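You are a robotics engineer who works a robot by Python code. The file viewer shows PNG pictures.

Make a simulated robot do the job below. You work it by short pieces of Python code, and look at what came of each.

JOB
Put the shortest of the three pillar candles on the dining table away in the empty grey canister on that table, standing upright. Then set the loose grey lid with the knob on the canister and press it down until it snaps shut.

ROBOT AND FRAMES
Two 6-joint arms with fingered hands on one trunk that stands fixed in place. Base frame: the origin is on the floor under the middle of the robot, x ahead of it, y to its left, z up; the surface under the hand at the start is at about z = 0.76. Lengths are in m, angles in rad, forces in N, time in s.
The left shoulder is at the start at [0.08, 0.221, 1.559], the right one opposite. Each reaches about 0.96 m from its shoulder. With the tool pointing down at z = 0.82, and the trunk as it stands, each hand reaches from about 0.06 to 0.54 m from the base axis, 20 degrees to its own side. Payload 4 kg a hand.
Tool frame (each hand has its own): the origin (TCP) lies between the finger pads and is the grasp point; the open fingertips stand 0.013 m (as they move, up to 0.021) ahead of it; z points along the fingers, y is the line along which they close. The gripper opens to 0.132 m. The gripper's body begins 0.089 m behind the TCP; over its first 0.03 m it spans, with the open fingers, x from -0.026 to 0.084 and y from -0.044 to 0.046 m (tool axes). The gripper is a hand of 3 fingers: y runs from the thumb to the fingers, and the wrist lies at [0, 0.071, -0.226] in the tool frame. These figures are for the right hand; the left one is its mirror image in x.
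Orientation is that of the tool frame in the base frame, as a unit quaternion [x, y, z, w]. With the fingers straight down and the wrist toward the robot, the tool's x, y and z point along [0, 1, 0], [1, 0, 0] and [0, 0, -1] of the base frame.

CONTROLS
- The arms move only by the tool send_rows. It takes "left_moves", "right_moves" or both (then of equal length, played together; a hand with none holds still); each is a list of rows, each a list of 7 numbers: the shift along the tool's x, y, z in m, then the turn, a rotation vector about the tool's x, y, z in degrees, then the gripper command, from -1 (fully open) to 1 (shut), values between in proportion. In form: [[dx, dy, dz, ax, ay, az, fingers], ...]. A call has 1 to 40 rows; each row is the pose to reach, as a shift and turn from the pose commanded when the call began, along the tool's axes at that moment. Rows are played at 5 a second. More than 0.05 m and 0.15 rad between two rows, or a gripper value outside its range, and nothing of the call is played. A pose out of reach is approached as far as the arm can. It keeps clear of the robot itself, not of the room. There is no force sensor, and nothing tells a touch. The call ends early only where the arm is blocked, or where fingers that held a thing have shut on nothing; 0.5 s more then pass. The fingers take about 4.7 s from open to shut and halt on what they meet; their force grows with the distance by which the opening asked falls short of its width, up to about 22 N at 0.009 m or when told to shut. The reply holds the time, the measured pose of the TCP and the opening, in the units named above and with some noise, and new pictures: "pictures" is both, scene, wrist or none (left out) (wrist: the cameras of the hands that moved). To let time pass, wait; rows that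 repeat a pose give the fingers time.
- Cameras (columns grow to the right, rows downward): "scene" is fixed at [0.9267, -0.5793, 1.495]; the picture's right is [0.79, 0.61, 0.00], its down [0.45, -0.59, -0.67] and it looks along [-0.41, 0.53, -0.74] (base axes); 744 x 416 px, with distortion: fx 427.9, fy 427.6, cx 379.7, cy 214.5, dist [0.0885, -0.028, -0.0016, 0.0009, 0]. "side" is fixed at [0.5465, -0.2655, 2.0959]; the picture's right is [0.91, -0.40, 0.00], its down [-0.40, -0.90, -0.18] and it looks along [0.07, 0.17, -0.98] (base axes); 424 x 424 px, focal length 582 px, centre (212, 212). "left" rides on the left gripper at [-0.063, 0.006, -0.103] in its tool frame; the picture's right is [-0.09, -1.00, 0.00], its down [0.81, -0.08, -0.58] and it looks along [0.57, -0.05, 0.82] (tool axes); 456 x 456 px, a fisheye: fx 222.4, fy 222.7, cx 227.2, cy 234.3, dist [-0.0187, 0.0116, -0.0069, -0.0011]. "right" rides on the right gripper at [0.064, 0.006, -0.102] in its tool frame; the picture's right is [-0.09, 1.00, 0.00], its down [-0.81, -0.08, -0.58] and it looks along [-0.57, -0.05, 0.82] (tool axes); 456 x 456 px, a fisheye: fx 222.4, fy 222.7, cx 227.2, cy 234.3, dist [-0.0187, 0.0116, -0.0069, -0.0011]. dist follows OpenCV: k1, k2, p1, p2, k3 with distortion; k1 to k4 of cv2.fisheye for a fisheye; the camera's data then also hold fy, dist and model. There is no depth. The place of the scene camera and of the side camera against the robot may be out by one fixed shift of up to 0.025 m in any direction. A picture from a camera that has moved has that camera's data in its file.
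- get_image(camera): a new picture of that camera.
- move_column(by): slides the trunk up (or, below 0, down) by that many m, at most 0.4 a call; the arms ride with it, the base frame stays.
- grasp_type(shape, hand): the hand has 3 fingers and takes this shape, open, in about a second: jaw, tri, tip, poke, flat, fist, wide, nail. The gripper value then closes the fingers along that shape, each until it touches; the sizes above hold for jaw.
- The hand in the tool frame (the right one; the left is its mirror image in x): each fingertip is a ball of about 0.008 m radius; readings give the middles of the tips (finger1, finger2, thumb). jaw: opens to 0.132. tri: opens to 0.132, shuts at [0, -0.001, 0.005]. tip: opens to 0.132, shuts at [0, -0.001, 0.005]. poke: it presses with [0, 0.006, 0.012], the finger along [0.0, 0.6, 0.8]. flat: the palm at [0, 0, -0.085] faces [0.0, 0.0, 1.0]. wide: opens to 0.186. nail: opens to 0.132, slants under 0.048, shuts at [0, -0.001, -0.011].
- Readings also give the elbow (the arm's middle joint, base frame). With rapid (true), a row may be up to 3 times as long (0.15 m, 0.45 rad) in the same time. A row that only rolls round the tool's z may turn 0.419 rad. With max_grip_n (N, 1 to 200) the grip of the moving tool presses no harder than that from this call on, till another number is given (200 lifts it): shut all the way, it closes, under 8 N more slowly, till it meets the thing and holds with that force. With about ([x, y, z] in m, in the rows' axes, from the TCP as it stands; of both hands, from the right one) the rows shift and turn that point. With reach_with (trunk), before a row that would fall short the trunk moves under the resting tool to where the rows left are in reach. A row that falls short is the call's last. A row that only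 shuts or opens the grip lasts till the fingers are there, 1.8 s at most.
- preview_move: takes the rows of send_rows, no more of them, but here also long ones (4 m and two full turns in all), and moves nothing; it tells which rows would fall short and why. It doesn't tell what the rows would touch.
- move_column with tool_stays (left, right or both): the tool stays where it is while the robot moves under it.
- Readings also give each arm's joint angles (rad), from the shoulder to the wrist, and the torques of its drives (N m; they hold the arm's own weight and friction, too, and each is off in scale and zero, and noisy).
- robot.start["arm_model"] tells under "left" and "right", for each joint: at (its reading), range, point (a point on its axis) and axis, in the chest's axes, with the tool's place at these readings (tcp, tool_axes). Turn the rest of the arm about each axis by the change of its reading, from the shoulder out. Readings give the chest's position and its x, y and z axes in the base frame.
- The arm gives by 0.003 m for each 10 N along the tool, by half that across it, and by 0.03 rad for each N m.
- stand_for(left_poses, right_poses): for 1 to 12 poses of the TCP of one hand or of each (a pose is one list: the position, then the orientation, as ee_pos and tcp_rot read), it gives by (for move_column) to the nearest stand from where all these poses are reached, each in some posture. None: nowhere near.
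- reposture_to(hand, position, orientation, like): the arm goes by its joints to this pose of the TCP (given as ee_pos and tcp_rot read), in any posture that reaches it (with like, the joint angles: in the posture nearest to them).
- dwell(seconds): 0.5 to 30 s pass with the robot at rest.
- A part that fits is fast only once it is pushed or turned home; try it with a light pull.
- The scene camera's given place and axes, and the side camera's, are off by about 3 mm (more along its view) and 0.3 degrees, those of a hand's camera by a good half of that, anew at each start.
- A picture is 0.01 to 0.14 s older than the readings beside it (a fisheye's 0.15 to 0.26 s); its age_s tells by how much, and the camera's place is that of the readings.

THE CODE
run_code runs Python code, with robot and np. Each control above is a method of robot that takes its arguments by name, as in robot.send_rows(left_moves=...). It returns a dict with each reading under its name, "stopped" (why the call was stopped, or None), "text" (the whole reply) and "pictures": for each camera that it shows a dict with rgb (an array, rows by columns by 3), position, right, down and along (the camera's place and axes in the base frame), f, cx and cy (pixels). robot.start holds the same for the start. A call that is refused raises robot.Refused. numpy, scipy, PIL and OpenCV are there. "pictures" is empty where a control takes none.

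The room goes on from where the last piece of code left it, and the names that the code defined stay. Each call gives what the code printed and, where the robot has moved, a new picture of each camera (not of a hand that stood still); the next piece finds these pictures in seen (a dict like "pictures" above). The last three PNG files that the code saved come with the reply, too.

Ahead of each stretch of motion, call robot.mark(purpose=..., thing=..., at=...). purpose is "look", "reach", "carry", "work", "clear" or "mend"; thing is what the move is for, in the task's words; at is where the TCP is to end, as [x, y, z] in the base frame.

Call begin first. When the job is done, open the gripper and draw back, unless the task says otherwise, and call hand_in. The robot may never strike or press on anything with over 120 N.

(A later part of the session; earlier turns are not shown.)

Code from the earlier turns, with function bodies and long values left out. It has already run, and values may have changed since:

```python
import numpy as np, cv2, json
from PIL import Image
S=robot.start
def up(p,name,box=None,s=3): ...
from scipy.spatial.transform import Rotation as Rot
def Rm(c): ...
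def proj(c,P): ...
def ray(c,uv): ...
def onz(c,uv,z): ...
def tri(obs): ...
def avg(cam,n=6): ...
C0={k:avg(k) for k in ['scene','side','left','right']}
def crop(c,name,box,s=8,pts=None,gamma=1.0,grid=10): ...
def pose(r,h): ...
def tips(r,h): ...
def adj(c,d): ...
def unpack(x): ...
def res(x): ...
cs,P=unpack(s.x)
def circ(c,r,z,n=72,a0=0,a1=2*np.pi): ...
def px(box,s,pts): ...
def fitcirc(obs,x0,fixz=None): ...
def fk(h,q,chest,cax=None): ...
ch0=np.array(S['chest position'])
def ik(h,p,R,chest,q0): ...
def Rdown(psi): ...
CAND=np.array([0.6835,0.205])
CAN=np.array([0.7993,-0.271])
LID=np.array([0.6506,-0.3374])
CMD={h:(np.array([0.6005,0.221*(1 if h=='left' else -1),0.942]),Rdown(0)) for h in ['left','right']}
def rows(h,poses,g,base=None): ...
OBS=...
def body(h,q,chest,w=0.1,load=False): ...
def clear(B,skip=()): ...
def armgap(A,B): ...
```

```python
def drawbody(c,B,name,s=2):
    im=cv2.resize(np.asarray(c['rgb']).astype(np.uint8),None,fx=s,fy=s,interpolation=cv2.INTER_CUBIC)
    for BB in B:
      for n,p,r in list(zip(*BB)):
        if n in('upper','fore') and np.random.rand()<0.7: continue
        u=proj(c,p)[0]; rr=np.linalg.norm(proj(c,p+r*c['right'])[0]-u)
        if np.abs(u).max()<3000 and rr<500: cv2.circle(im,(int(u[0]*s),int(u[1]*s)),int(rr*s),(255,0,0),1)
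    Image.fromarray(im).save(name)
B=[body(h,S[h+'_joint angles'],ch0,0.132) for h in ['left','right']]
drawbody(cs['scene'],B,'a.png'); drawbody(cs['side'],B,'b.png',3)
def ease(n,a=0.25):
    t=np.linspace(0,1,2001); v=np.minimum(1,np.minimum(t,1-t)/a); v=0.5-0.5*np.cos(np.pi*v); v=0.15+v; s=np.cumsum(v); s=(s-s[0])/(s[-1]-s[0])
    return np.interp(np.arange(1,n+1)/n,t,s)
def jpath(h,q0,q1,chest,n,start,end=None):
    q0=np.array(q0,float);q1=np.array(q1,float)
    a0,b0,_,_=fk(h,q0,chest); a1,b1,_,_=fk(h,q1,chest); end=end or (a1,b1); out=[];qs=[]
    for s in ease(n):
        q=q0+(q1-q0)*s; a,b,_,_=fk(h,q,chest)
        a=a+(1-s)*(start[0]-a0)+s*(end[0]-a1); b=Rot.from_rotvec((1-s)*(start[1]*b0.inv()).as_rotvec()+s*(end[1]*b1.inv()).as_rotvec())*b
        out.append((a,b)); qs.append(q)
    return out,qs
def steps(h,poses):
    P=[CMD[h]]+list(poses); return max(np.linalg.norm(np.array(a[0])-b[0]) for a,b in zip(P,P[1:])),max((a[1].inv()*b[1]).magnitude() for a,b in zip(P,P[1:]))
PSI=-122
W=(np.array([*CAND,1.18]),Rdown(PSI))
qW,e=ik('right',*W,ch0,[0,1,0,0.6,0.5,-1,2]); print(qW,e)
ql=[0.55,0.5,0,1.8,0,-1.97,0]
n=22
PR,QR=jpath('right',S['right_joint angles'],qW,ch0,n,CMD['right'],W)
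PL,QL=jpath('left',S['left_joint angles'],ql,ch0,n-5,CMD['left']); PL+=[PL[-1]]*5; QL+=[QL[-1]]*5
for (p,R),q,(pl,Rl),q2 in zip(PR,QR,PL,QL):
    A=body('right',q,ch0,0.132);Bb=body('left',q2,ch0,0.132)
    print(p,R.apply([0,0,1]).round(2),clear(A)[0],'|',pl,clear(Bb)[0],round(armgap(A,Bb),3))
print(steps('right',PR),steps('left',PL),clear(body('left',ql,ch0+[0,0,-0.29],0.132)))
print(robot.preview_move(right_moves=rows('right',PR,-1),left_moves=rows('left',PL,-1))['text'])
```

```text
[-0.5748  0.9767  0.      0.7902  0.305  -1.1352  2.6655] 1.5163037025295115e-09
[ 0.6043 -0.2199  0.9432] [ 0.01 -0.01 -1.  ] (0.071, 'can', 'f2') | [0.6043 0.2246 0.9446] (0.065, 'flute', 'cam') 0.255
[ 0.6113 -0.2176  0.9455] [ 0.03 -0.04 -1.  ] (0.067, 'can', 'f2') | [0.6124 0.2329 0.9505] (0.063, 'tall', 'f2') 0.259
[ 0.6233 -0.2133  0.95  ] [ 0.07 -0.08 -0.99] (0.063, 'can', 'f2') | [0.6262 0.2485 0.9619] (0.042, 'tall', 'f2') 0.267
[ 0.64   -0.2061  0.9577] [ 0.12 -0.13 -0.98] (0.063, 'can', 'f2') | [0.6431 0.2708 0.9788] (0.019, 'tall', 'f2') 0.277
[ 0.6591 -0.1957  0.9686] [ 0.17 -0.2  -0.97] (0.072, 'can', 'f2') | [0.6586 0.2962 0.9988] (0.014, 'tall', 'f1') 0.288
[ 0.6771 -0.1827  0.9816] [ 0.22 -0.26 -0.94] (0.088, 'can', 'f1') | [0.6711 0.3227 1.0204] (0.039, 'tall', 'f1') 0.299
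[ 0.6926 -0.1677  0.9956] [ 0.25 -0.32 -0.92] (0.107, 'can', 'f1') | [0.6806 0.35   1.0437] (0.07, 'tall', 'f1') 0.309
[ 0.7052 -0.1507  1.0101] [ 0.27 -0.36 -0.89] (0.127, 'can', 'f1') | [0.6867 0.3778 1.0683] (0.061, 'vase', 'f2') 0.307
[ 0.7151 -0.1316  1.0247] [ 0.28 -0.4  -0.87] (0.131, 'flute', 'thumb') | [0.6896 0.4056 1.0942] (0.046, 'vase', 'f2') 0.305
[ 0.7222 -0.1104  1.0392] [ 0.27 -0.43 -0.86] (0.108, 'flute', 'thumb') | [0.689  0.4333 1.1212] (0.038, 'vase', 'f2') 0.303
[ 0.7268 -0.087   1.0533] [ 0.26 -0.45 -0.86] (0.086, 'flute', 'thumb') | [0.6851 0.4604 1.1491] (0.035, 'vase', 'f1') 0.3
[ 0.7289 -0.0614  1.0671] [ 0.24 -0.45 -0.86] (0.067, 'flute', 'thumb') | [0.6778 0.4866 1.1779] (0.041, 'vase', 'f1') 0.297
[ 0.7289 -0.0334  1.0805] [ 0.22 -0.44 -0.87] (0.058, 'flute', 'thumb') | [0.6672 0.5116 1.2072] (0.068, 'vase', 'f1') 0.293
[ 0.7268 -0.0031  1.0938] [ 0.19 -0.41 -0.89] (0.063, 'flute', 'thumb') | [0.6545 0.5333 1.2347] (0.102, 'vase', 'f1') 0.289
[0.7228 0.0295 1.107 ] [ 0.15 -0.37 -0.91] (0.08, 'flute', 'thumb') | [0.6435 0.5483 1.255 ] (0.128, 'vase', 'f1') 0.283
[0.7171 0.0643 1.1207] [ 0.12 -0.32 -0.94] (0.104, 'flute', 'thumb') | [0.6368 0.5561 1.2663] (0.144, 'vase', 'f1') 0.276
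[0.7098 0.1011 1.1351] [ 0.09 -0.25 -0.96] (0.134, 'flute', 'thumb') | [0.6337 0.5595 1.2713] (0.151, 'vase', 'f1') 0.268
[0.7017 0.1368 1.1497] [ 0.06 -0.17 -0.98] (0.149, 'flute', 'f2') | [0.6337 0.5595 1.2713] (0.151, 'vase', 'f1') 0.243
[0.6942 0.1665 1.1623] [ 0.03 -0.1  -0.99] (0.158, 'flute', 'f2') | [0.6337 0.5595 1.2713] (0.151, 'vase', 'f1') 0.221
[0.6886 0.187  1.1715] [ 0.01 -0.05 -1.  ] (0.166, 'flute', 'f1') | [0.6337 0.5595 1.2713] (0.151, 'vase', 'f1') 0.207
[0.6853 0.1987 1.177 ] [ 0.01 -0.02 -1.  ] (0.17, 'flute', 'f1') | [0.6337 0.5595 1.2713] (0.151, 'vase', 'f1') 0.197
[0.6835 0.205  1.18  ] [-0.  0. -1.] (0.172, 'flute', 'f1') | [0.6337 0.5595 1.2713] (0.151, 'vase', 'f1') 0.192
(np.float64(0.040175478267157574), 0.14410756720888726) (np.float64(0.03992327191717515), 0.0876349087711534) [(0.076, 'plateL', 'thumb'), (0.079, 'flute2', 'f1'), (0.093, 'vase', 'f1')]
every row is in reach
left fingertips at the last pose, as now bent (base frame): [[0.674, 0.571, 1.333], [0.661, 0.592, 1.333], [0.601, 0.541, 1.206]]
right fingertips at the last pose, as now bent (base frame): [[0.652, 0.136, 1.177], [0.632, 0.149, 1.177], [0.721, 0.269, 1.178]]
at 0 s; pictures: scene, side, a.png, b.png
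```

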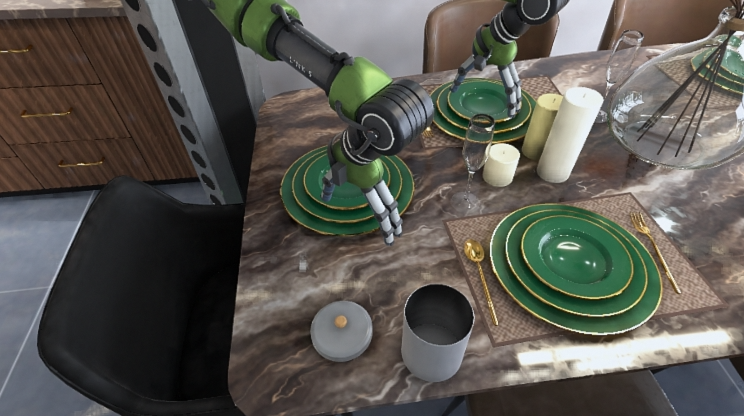

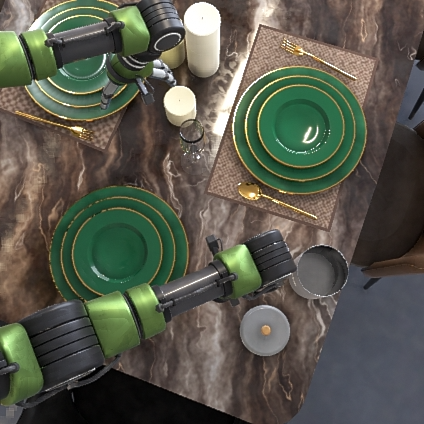

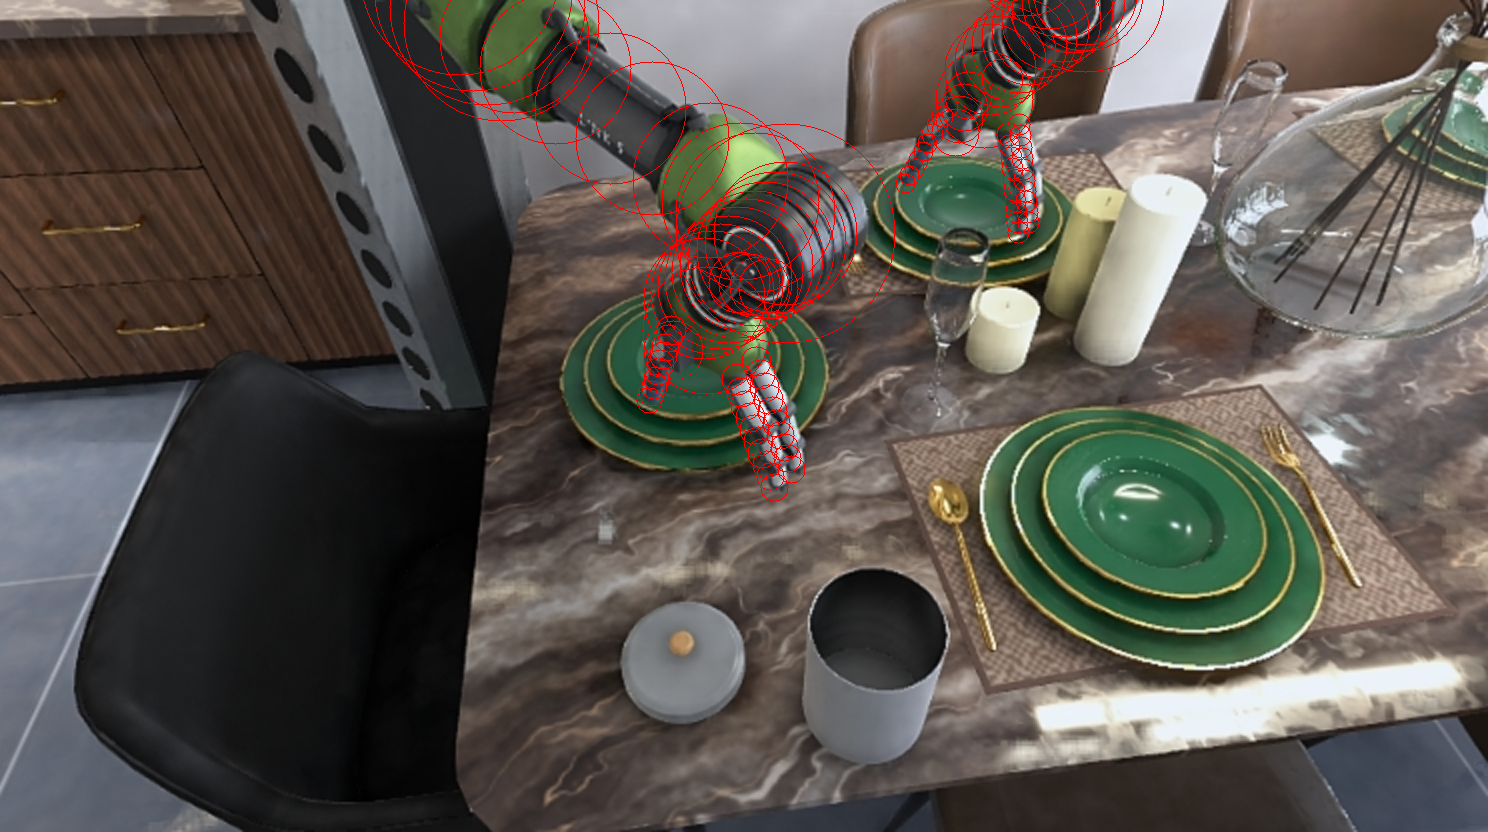

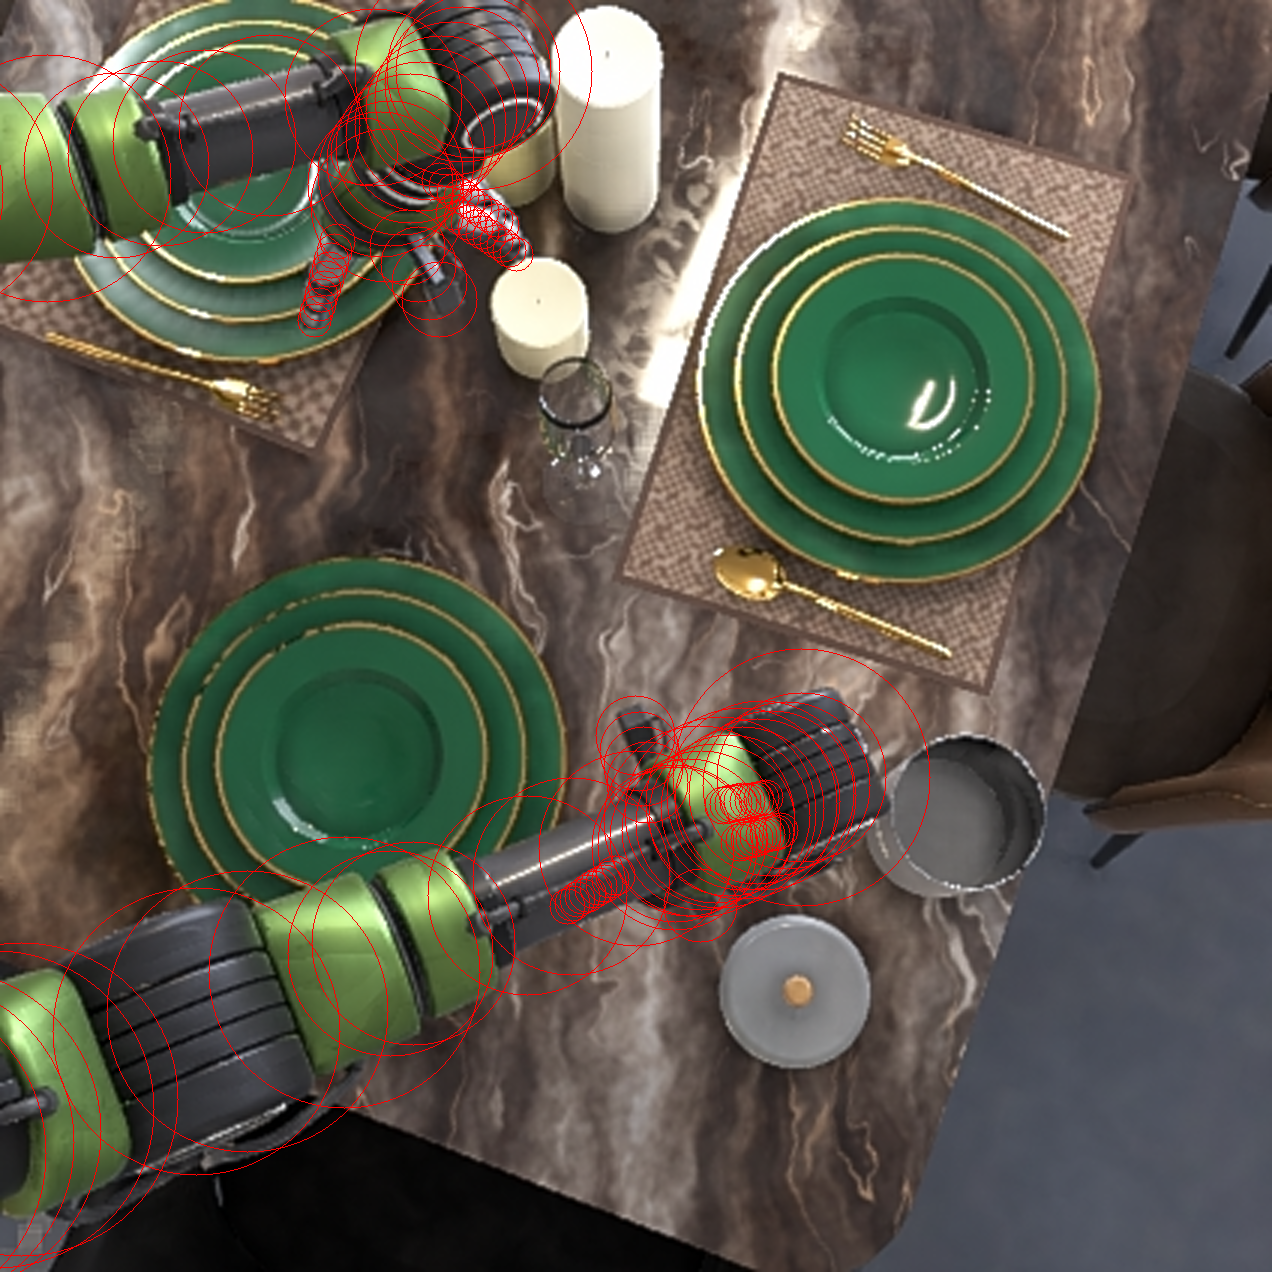

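```python
def jpath(h,q0,q1,chest,n,start,end=None,qm=None):
    q0=np.array(q0,float);q1=np.array(q1,float); qm=(q0+q1)/2 if qm is None else np.array(qm,float)
    a0,b0,_,_=fk(h,q0,chest); a1,b1,_,_=fk(h,q1,chest); end=end or (a1,b1); out=[];qs=[]
    for s in ease(n):
        q=(1-s)**2*q0+2*s*(1-s)*qm+s*s*q1; a,b,_,_=fk(h,q,chest)
        a=a+(1-s)*(start[0]-a0)+s*(end[0]-a1); b=Rot.from_rotvec((1-s)*(start[1]*b0.inv()).as_rotvec()+s*(end[1]*b1.inv()).as_rotvec())*b
        out.append((a,b)); qs.append(q)
    return out,qs
ql=[0.55,0.42,0,1.92,0,-1.97,0]
n=23
qmR=(np.array(S['right_joint angles'])+qW)/2+[0,-0.1,0,0.15,0,0,0]
PR,QR=jpath('right',S['right_joint angles'],qW,ch0,n,CMD['right'],W,qm=qmR)
PL,QL=jpath('left',S['left_joint angles'],ql,ch0,n-5,CMD['left'],qm=[0.25,0.27,0,1.35,0,-1.97,0]); PL+=[PL[-1]]*5; QL+=[QL[-1]]*5
for (p,R),q,(pl,Rl),q2 in zip(PR,QR,PL,QL):
    A=body('right',q,ch0,0.132);Bb=body('left',q2,ch0,0.132)
    print(p,clear(A)[0],'|',pl,clear(Bb)[0],round(armgap(A,Bb),3))
print(steps('right',PR),steps('left',PL),clear(body('left',ql,ch0+[0,0,-0.29],0.132)),fk('left',ql,ch0+[0,0,-0.29])[2][3])
print(robot.preview_move(right_moves=rows('right',PR,-1),left_moves=rows('left',PL,-1))['text'])
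```

```text
[ 0.6039 -0.2199  0.9429] (0.071, 'can', 'f2') | [0.6006 0.224  0.9412] (0.064, 'flute', 'cam') 0.254
[ 0.6101 -0.2179  0.9446] (0.068, 'can', 'f2') | [0.6008 0.2305 0.94  ] (0.067, 'flute', 'cam') 0.257
[ 0.6205 -0.214   0.948 ] (0.063, 'can', 'f2') | [0.6015 0.2424 0.9391] (0.059, 'mid', 'f2') 0.262
[ 0.6353 -0.2077  0.954 ] (0.062, 'can', 'f2') | [0.6033 0.2593 0.9407] (0.043, 'mid', 'f2') 0.27
[ 0.6526 -0.1984  0.963 ] (0.068, 'can', 'f2') | [0.6061 0.2788 0.9465] (0.031, 'mid', 'f2') 0.278
[ 0.6697 -0.1867  0.9743] (0.082, 'can', 'f1') | [0.6097 0.2991 0.9564] (0.034, 'mid', 'f2') 0.285
[ 0.6846 -0.173   0.9869] (0.098, 'can', 'f1') | [0.6139 0.3203 0.9704] (0.047, 'tall', 'f1') 0.294
[ 0.6971 -0.1576  1.0001] (0.117, 'can', 'f1') | [0.6184 0.3426 0.9885] (0.056, 'tall', 'f1') 0.303
[ 0.7071 -0.1403  1.0137] (0.136, 'can', 'f2') | [0.6229 0.3659 1.0106] (0.078, 'tall', 'f1') 0.306
[ 0.7148 -0.121   1.0273] (0.117, 'flute', 'thumb') | [0.6268 0.3902 1.0367] (0.108, 'vase', 'f2') 0.303
[ 0.7202 -0.0998  1.0408] (0.095, 'flute', 'thumb') | [0.6297 0.4153 1.0668] (0.099, 'vase', 'f2') 0.3
[ 0.7235 -0.0765  1.0541] (0.074, 'flute', 'thumb') | [0.6311 0.4412 1.1006] (0.091, 'vase', 'f1') 0.297
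[ 0.7248 -0.051   1.0672] (0.058, 'flute', 'thumb') | [0.6305 0.4675 1.1382] (0.088, 'vase', 'f1') 0.294
[ 0.7242 -0.0234  1.0801] (0.054, 'flute', 'thumb') | [0.6273 0.4938 1.1791] (0.093, 'vase', 'f1') 0.29
[0.722  0.0064 1.0931] (0.063, 'flute', 'thumb') | [0.6219 0.5168 1.2184] (0.118, 'vase', 'f1') 0.286
[0.7182 0.0384 1.1064] (0.081, 'flute', 'thumb') | [0.6164 0.5329 1.248 ] (0.144, 'vase', 'f1') 0.28
[0.7129 0.0725 1.1204] (0.107, 'flute', 'thumb') | [0.6128 0.5416 1.2648] (0.161, 'vase', 'f1') 0.273
[0.7063 0.1081 1.1353] (0.138, 'flute', 'thumb') | [0.6109 0.5456 1.2728] (0.169, 'vase', 'f1') 0.258
[0.6991 0.1419 1.15  ] (0.148, 'flute', 'f2') | [0.6109 0.5456 1.2728] (0.169, 'vase', 'f1') 0.234
[0.6927 0.1693 1.1625] (0.157, 'flute', 'f2') | [0.6109 0.5456 1.2728] (0.169, 'vase', 'f1') 0.214
[0.6879 0.1881 1.1716] (0.165, 'flute', 'f1') | [0.6109 0.5456 1.2728] (0.169, 'vase', 'f1') 0.199
[0.6851 0.1989 1.1769] (0.17, 'flute', 'f1') | [0.6109 0.5456 1.2728] (0.169, 'vase', 'f1') 0.19
[0.6835 0.205  1.18  ] (0.172, 'flute', 'f1') | [0.6109 0.5456 1.2728] (0.169, 'vase', 'f1') 0.185
(np.float64(0.03919323035046125), 0.13668408185378245) (np.float64(0.04865138103713221), 0.10109658244486162) [(0.076, 'plateL', 'thumb'), (0.105, 'flute2', 'f1'), (0.116, 'vase', 'f1')] [0.2395 0.3178 0.9428]
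every row is in reach
left fingertips at the last pose, as now bent (base frame): [[0.649, 0.556, 1.336], [0.637, 0.577, 1.336], [0.581, 0.528, 1.206]]
right fingertips at the last pose, as now bent (base frame): [[0.652, 0.136, 1.177], [0.632, 0.149, 1.177], [0.721, 0.269, 1.178]]
at 0 s; pictures: scene, side
```

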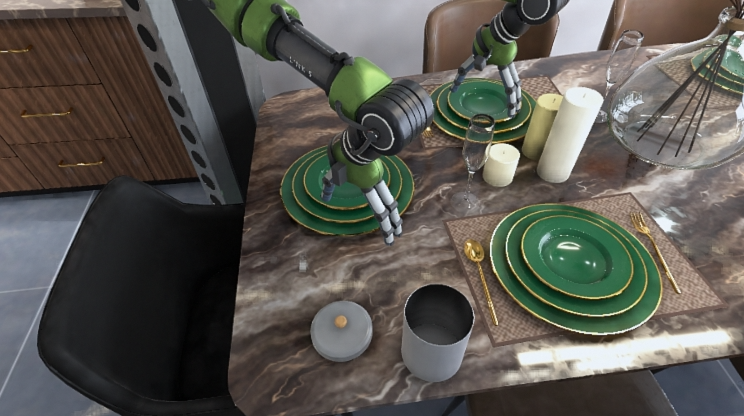

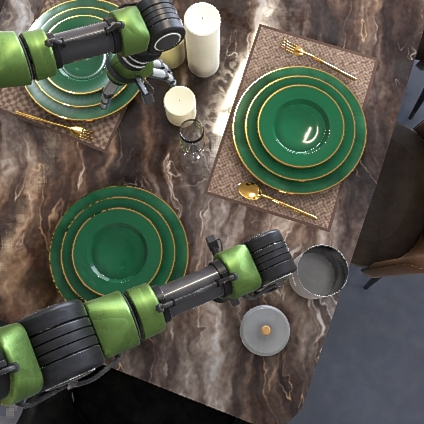

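```python
def G(w): return float(np.clip(1-2*w/0.132,-1,1))
def show(r,h='right'):
    p,R=pose(r,h); y=R.apply([0,1,0])
    print('t',r['time_s'],'stopped',r['stopped'],'pos',p,'z',R.apply([0,0,1]),'psi',round(np.degrees(np.arctan2(y[1],y[0])),2),'w',r[h+'_grip_width'])
    print(' tips',r[h+'_fingertips'],'\n q',r[h+'_joint angles'],'tau',r[h+'_joint torques'],'chest',r['chest position'])
PL,QL=jpath('left',S['left_joint angles'],ql,ch0,n-4,CMD['left'],qm=[0.22,0.29,0,1.38,0,-1.97,0]); PL+=[PL[-1]]*4; QL+=[QL[-1]]*4
print(min(clear(body('left',q,ch0,0.132))[0] for q in QL),steps('left',PL))
robot.mark(purpose='reach',thing='shortest pillar candle',at=[0.6835,0.205,0.838])
r=robot.send_rows(right_moves=rows('right',PR,np.linspace(-1,G(0.1),n)),left_moves=rows('left',PL,-1))
CMD['right']=PR[-1]; CMD['left']=PL[-1]
print(r['text']); show(r); r1=r
```

```text
(0.037, 'tall', 'f1') (np.float64(0.04523610399911109), 0.09281031030774936)
time_s: 6.1
left_ee_pos: [0.6095, 0.5454, 1.2737]
left_tcp_rot: [0.421, 0.752, 0.443, 0.248]
left_grip_width: 0.132
left_shape: jaw
left_fingertips: [[-0.0118, 0.0739, 0.0054], [0.0123, 0.0739, 0.0051], [-0.0004, -0.0752, 0.0036]]
left_joint angles: [0.552, 0.41, 0.0, 1.953, 0.003, -1.99, -0.002]
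left_joint torques: [-0.64, 14.91, -0.55, 7.13, 0.08, 0.44, -0.09]
left_elbow: [0.2377, 0.3179, 1.2317]
right_ee_pos: [0.6798, 0.2041, 1.1806]
right_tcp_rot: [0.961, -0.275, -0.001, 0.002]
right_grip_width: 0.0993
right_shape: jaw
right_fingertips: [[0.0122, 0.0583, 0.0039], [-0.0114, 0.058, 0.0049], [0.0, -0.0592, 0.0039]]
right_joint angles: [-0.578, 0.939, 0.0, 0.864, 0.297, -1.171, 2.679]
right_joint torques: [-0.08, 17.84, 0.4, 6.59, 0.22, 0.39, -0.07]
right_elbow: [0.3529, -0.0438, 1.3689]
left joints allow a turn about the tool's z of: [2.967, -2.967]
right joints allow a turn about the tool's z of: [0.175, -0.698]
trunk travel left (down, up): [-0.811, 0.029]
chest position: [0.0055, 0.0021, 1.5587]
chest axes: [[1.0, 0.0, -0.0031], [0.0, 1.0, -0.0017], [0.0031, 0.0017, 1.0]]
t 6.1 stopped None pos [0.6798 0.2041 1.1806] z [-0.003  -0.0033 -1.    ] psi -121.94 w 0.0993
 tips [[0.0122, 0.0583, 0.0039], [-0.0114, 0.058, 0.0049], [0.0, -0.0592, 0.0039]] 
 q [-0.578, 0.939, 0.0, 0.864, 0.297, -1.171, 2.679] tau [-0.08, 17.84, 0.4, 6.59, 0.22, 0.39, -0.07] chest [0.0055, 0.0021, 1.5587]
at 6 s; pictures: scene, right, left, side
```

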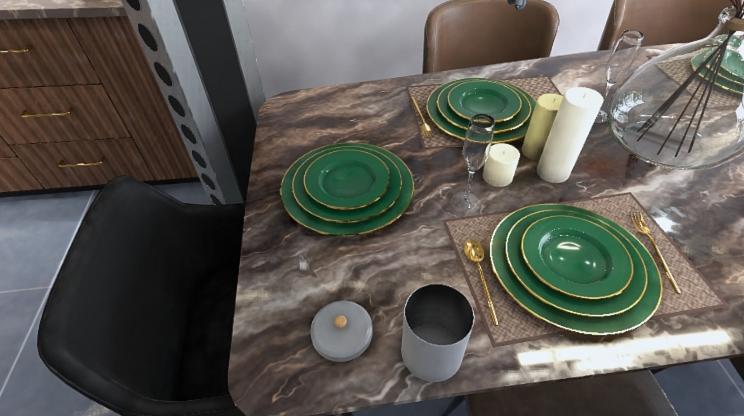

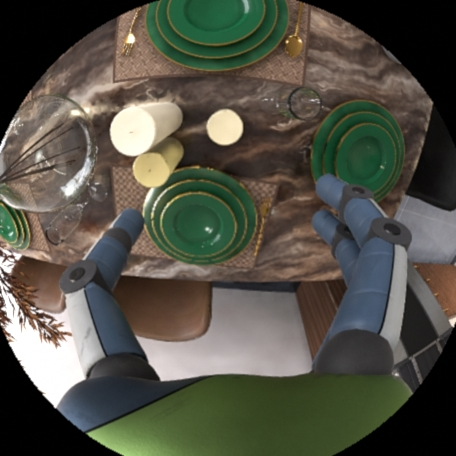

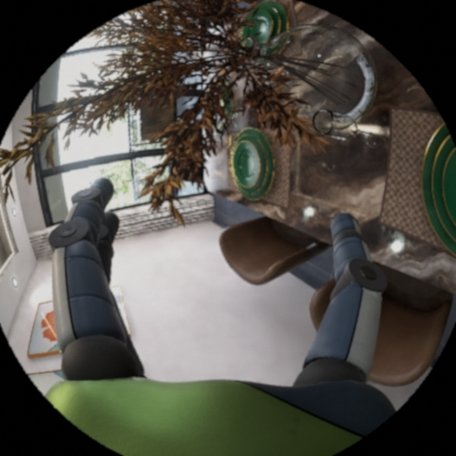

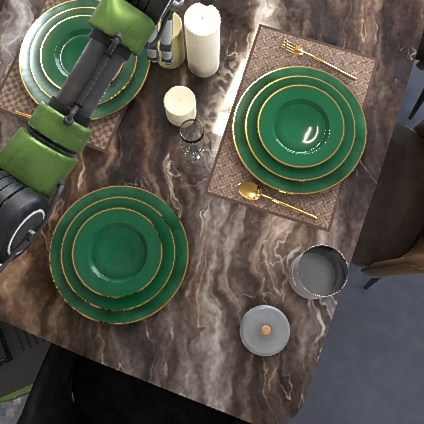

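```python
def avgr(cam,n=6,h='right'):
    rs=[robot.get_image(camera=cam) for i in range(n)]; ps=[r['pictures'][cam] for r in rs]
    c=dict(ps[0]); c['rgb']=np.mean([p['rgb'].astype(float) for p in ps],0)
    for k in ['position','right','down','along']: c[k]=np.mean([p[k] for p in ps],0)
    return c,rs
R1,rs=avgr('right'); print(rs[0].keys()); print(rs[0]['text']); print([r['pictures']['right']['position'] for r in rs])
L1=avg('left')
tl=tips(r1,'left'); tr=tips(r1,'right')
down=lambda P:np.concatenate([P-[0,0,d] for d in np.linspace(0,0.3,16)])
crop(L1,'a.png',(0,0,456,456),s=3,gamma=0.7,grid=50,pts=[proj(L1,down(tl)),proj(L1,circ(OBS['flute2'],0.025,0.983))])
crop(R1,'b.png',(0,0,456,456),s=3,grid=50,pts=[proj(R1,down(tr)),proj(R1,circ(CAND,0.036,0.836)),proj(R1,circ(OBS['flute'],0.025,0.983)),proj(R1,circ(OBS['tall'],0.0376,0.97)),proj(R1,circ(OBS['flute2'],0.025,0.983))])
```

```text
dict_keys(['stopped', 'text', 'taken', 'pictures'])
taken
[array([0.7318, 0.1656, 1.2848]), array([0.7318, 0.1656, 1.2848]), array([0.7318, 0.1656, 1.2848]), array([0.7318, 0.1656, 1.2848]), array([0.7318, 0.1656, 1.2848]), array([0.7318, 0.1656, 1.2848])]
at 6 s; pictures: a.png, b.png
```

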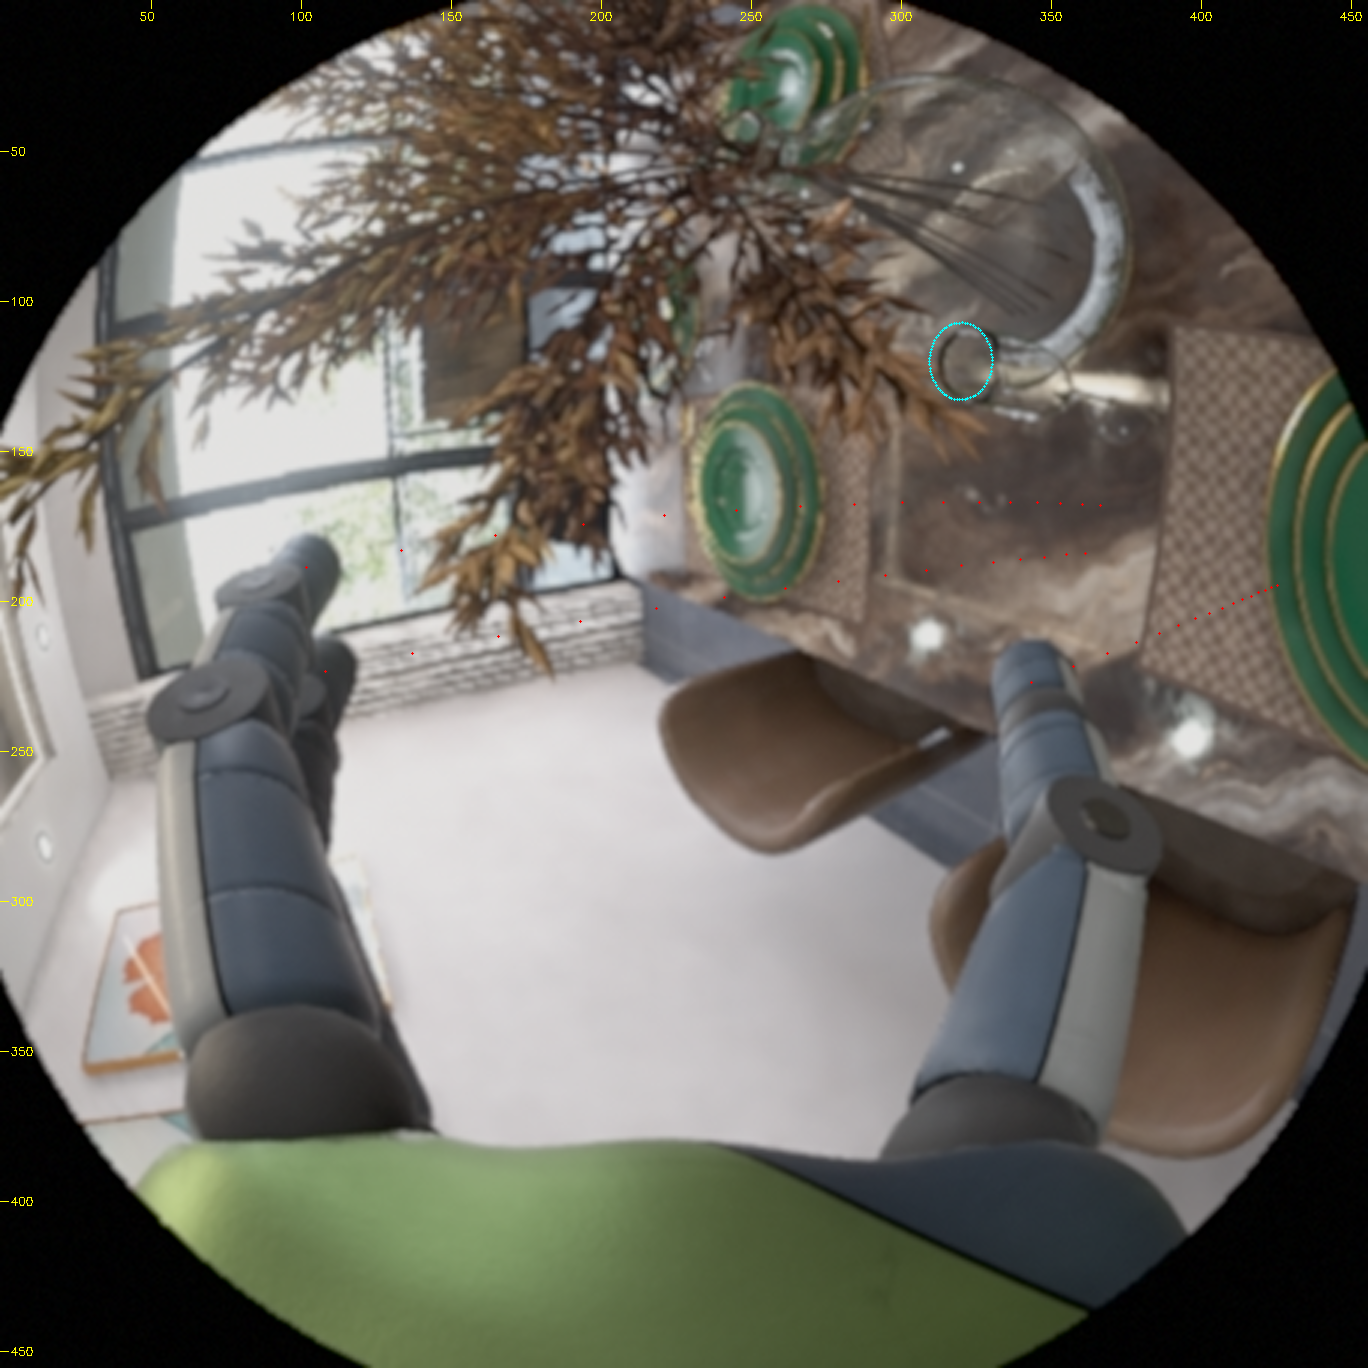

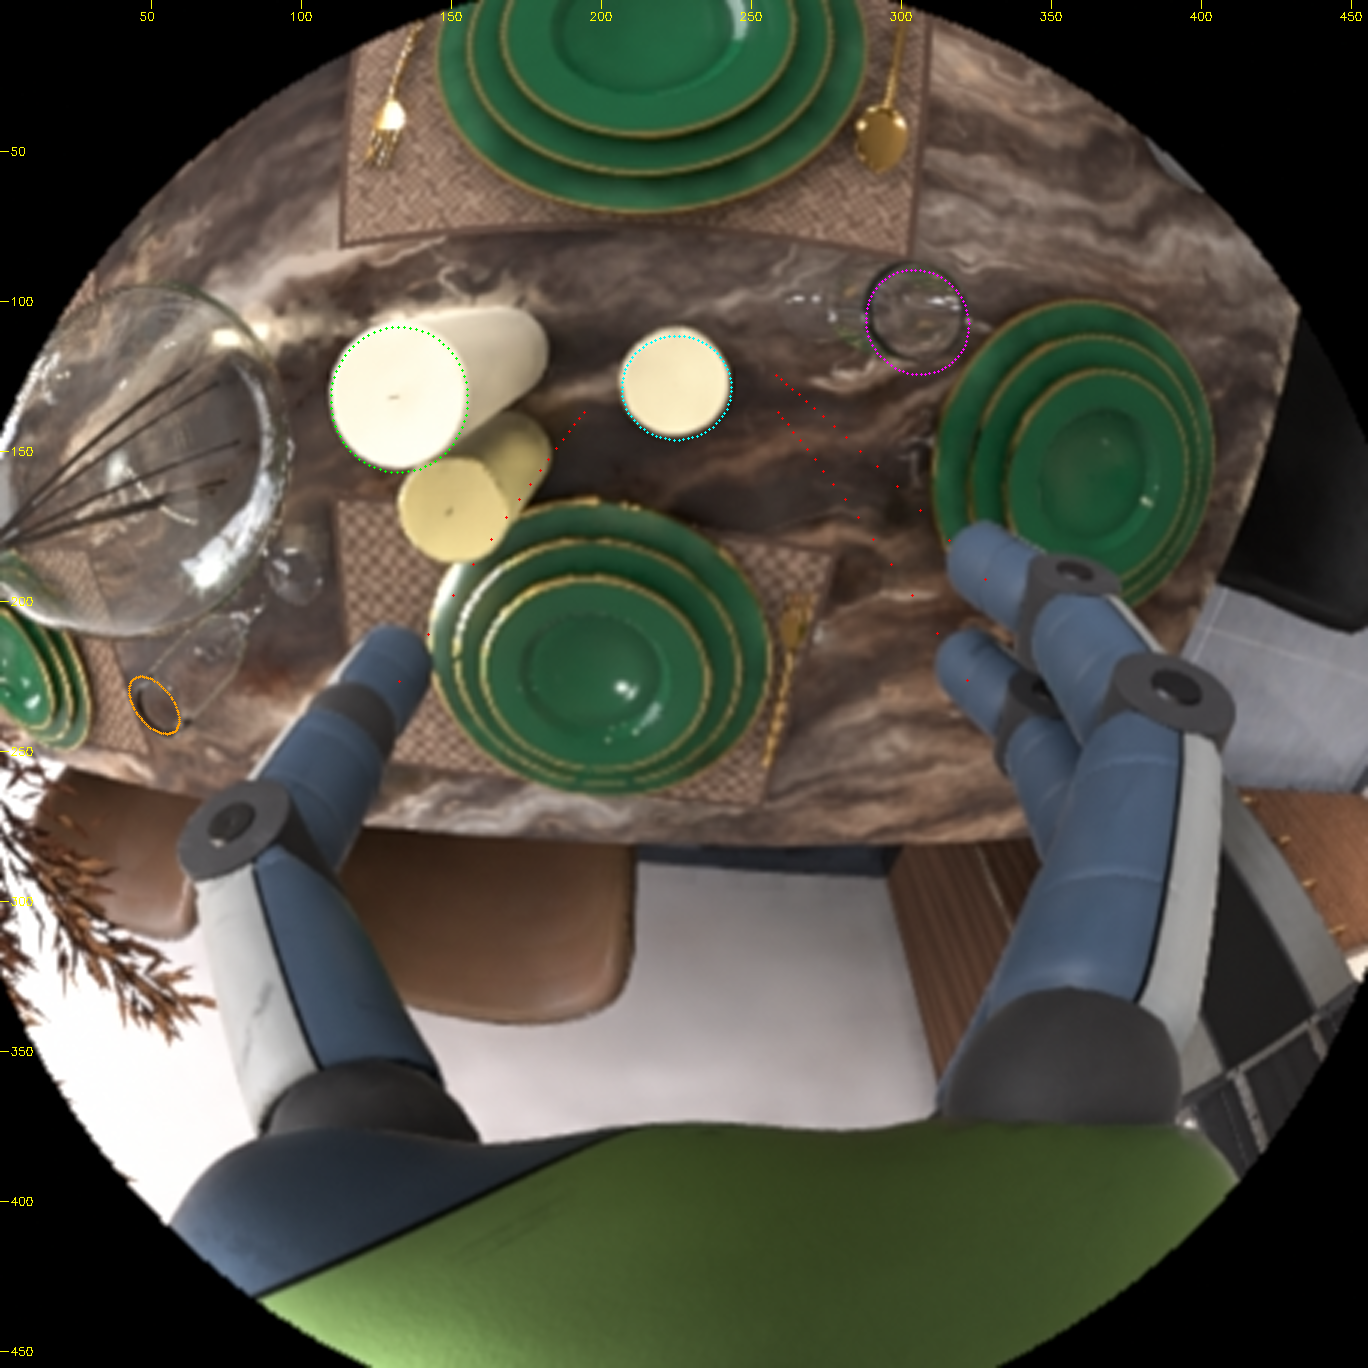

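```python
for a in [(326,150),(184,224),(5,205)]:
    for b in [(71,334),(57,346),(12,341)]:
        print(a,b,tri([(L1,a),(R1,b)]))
print(tl,L1['position'])
# knuckle places in the tool frame
camT=dict(R1); p,R=pose(r1,'right')
camT['position']=R.inv().apply(R1['position']-p)
for k in ['right','down','along']: camT[k]=R.inv().apply(R1[k])
print({k:camT[k] for k in ['position','right','down','along']})
def onx(c,uv,x):
    d=ray(c,uv); t=(x-c['position'][0])/d[:,0]; return c['position']+d*t[:,None]
print('w .099 thumb PIP',onx(camT,px((0,0),3,[(232,825)]),0.009),'f1 PIP,DIP',onx(camT,px((0,0),3,[(1178,688),(1075,573)]),0.021))
print('w .132 thumb PIP',onx(camT,px((0,0),3,[(262,808)]),0.009),'f1 PIP,DIP',onx(camT,px((0,0),3,[(1156,680),(1102,570)]),0.021))
```

```text
(326, 150) (71, 334) (array([0.6557, 0.5359, 1.1564]), [np.float64(0.0027107535500576294), np.float64(0.002710753550057671)])
(326, 150) (57, 346) (array([0.6582, 0.5303, 1.1821]), [np.float64(0.017069591767890076), np.float64(0.017069591767890156)])
(326, 150) (12, 341) (array([0.6902, 0.5253, 1.2054]), [np.float64(0.055444129572949176), np.float64(0.05544412957294902)])
(184, 224) (71, 334) (array([0.6473, 0.5978, 1.2086]), [np.float64(0.06776249596105392), np.float64(0.06776249596105406)])
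(184, 224) (57, 346) (array([0.6599, 0.6507, 1.212 ]), [np.float64(0.04881026360164543), np.float64(0.04881026360164536)])
(184, 224) (12, 341) (array([0.7484, 0.8543, 1.1909]), [np.float64(0.007941342172251986), np.float64(0.00794134217225184)])
(5, 205) (71, 334) (array([0.6191, 0.4261, 1.2587]), [np.float64(0.08697216371070855), np.float64(0.08697216371070876)])
(5, 205) (57, 346) (array([0.6294, 0.447 , 1.2734]), [np.float64(0.0822644594659155), np.float64(0.0822644594659156)])
(5, 205) (12, 341) (array([0.6721, 0.4841, 1.3006]), [np.float64(0.09050824395596979), np.float64(0.09050824395597015)])
[[0.6502 0.5565 1.3357]
 [0.6374 0.5769 1.3359]
 [0.5813 0.5276 1.2062]] [0.5668 0.4464 1.3275]
{'position': array([ 0.0644,  0.0056, -0.1042]), 'right': array([-0.0932,  0.9956,  0.0001]), 'down': array([-0.8151, -0.0764, -0.5744]), 'along': array([-0.5719, -0.0536,  0.8186])}
w .099 thumb PIP [[ 0.009  -0.0673 -0.0474]] f1 PIP,DIP [[ 0.021   0.0654 -0.047 ]
 [ 0.021   0.0677 -0.0127]]
w .132 thumb PIP [[ 0.009  -0.063  -0.0437]] f1 PIP,DIP [[ 0.021   0.0629 -0.0449]
 [ 0.021   0.0742 -0.0116]]
at 6 s; pictures: none, as the robot has not moved
```

```python
def fixed(cam,n=6):
    c=dict(cs[cam]); c['rgb']=avg(cam,n)['rgb']; return c
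Sc1=fixed('scene')
d=np.abs(Sc1['rgb']-C0['scene']['rgb']).mean(2)
Image.fromarray(np.clip(d*6,0,255).astype(np.uint8)).resize((1488,832)).save('a.png')
g=lambda c,b:np.float32(c['rgb'].mean(2)[b[1]:b[3],b[0]:b[2]])
print('vase shift',cv2.phaseCorrelate(g(Sc1,(620,0,744,160)),g(C0['scene'],(620,0,744,160))))
epi=lambda ca,uv,cb:proj(cb,ca['position']+ray(ca,uv)*np.linspace(0.08,0.8,73)[:,None])
crop(R1,'b.png',(0,230,230,400),s=6,pts=[epi(L1,(326,150),R1),epi(L1,(184,224),R1),epi(L1,(309,104),R1),epi(L1,(282,68),R1)])
crop(L1,'c.png',(130,30,360,240),s=6,gamma=0.7,pts=[epi(R1,(71,334),L1),epi(R1,(57,346),L1),epi(R1,(12,341),L1)])
print('chair',tri([(R1,(205,332)),(cs['scene'],(432,11))]),tri([(L1,(312,312)),(cs['scene'],(556,12))]))
```

```text
vase shift ((0.5004546477031369, -0.0040404674652165795), 1.0006743927121162)
chair (array([0.1714, 0.6948, 0.8551]), [np.float64(0.005900270550687065), np.float64(0.005900270550687284)]) (array([0.4303, 1.1046, 0.7785]), [np.float64(0.01761023399103334), np.float64(0.017610233991033498)])
at 6 s; pictures: a.png, b.png, c.png
```

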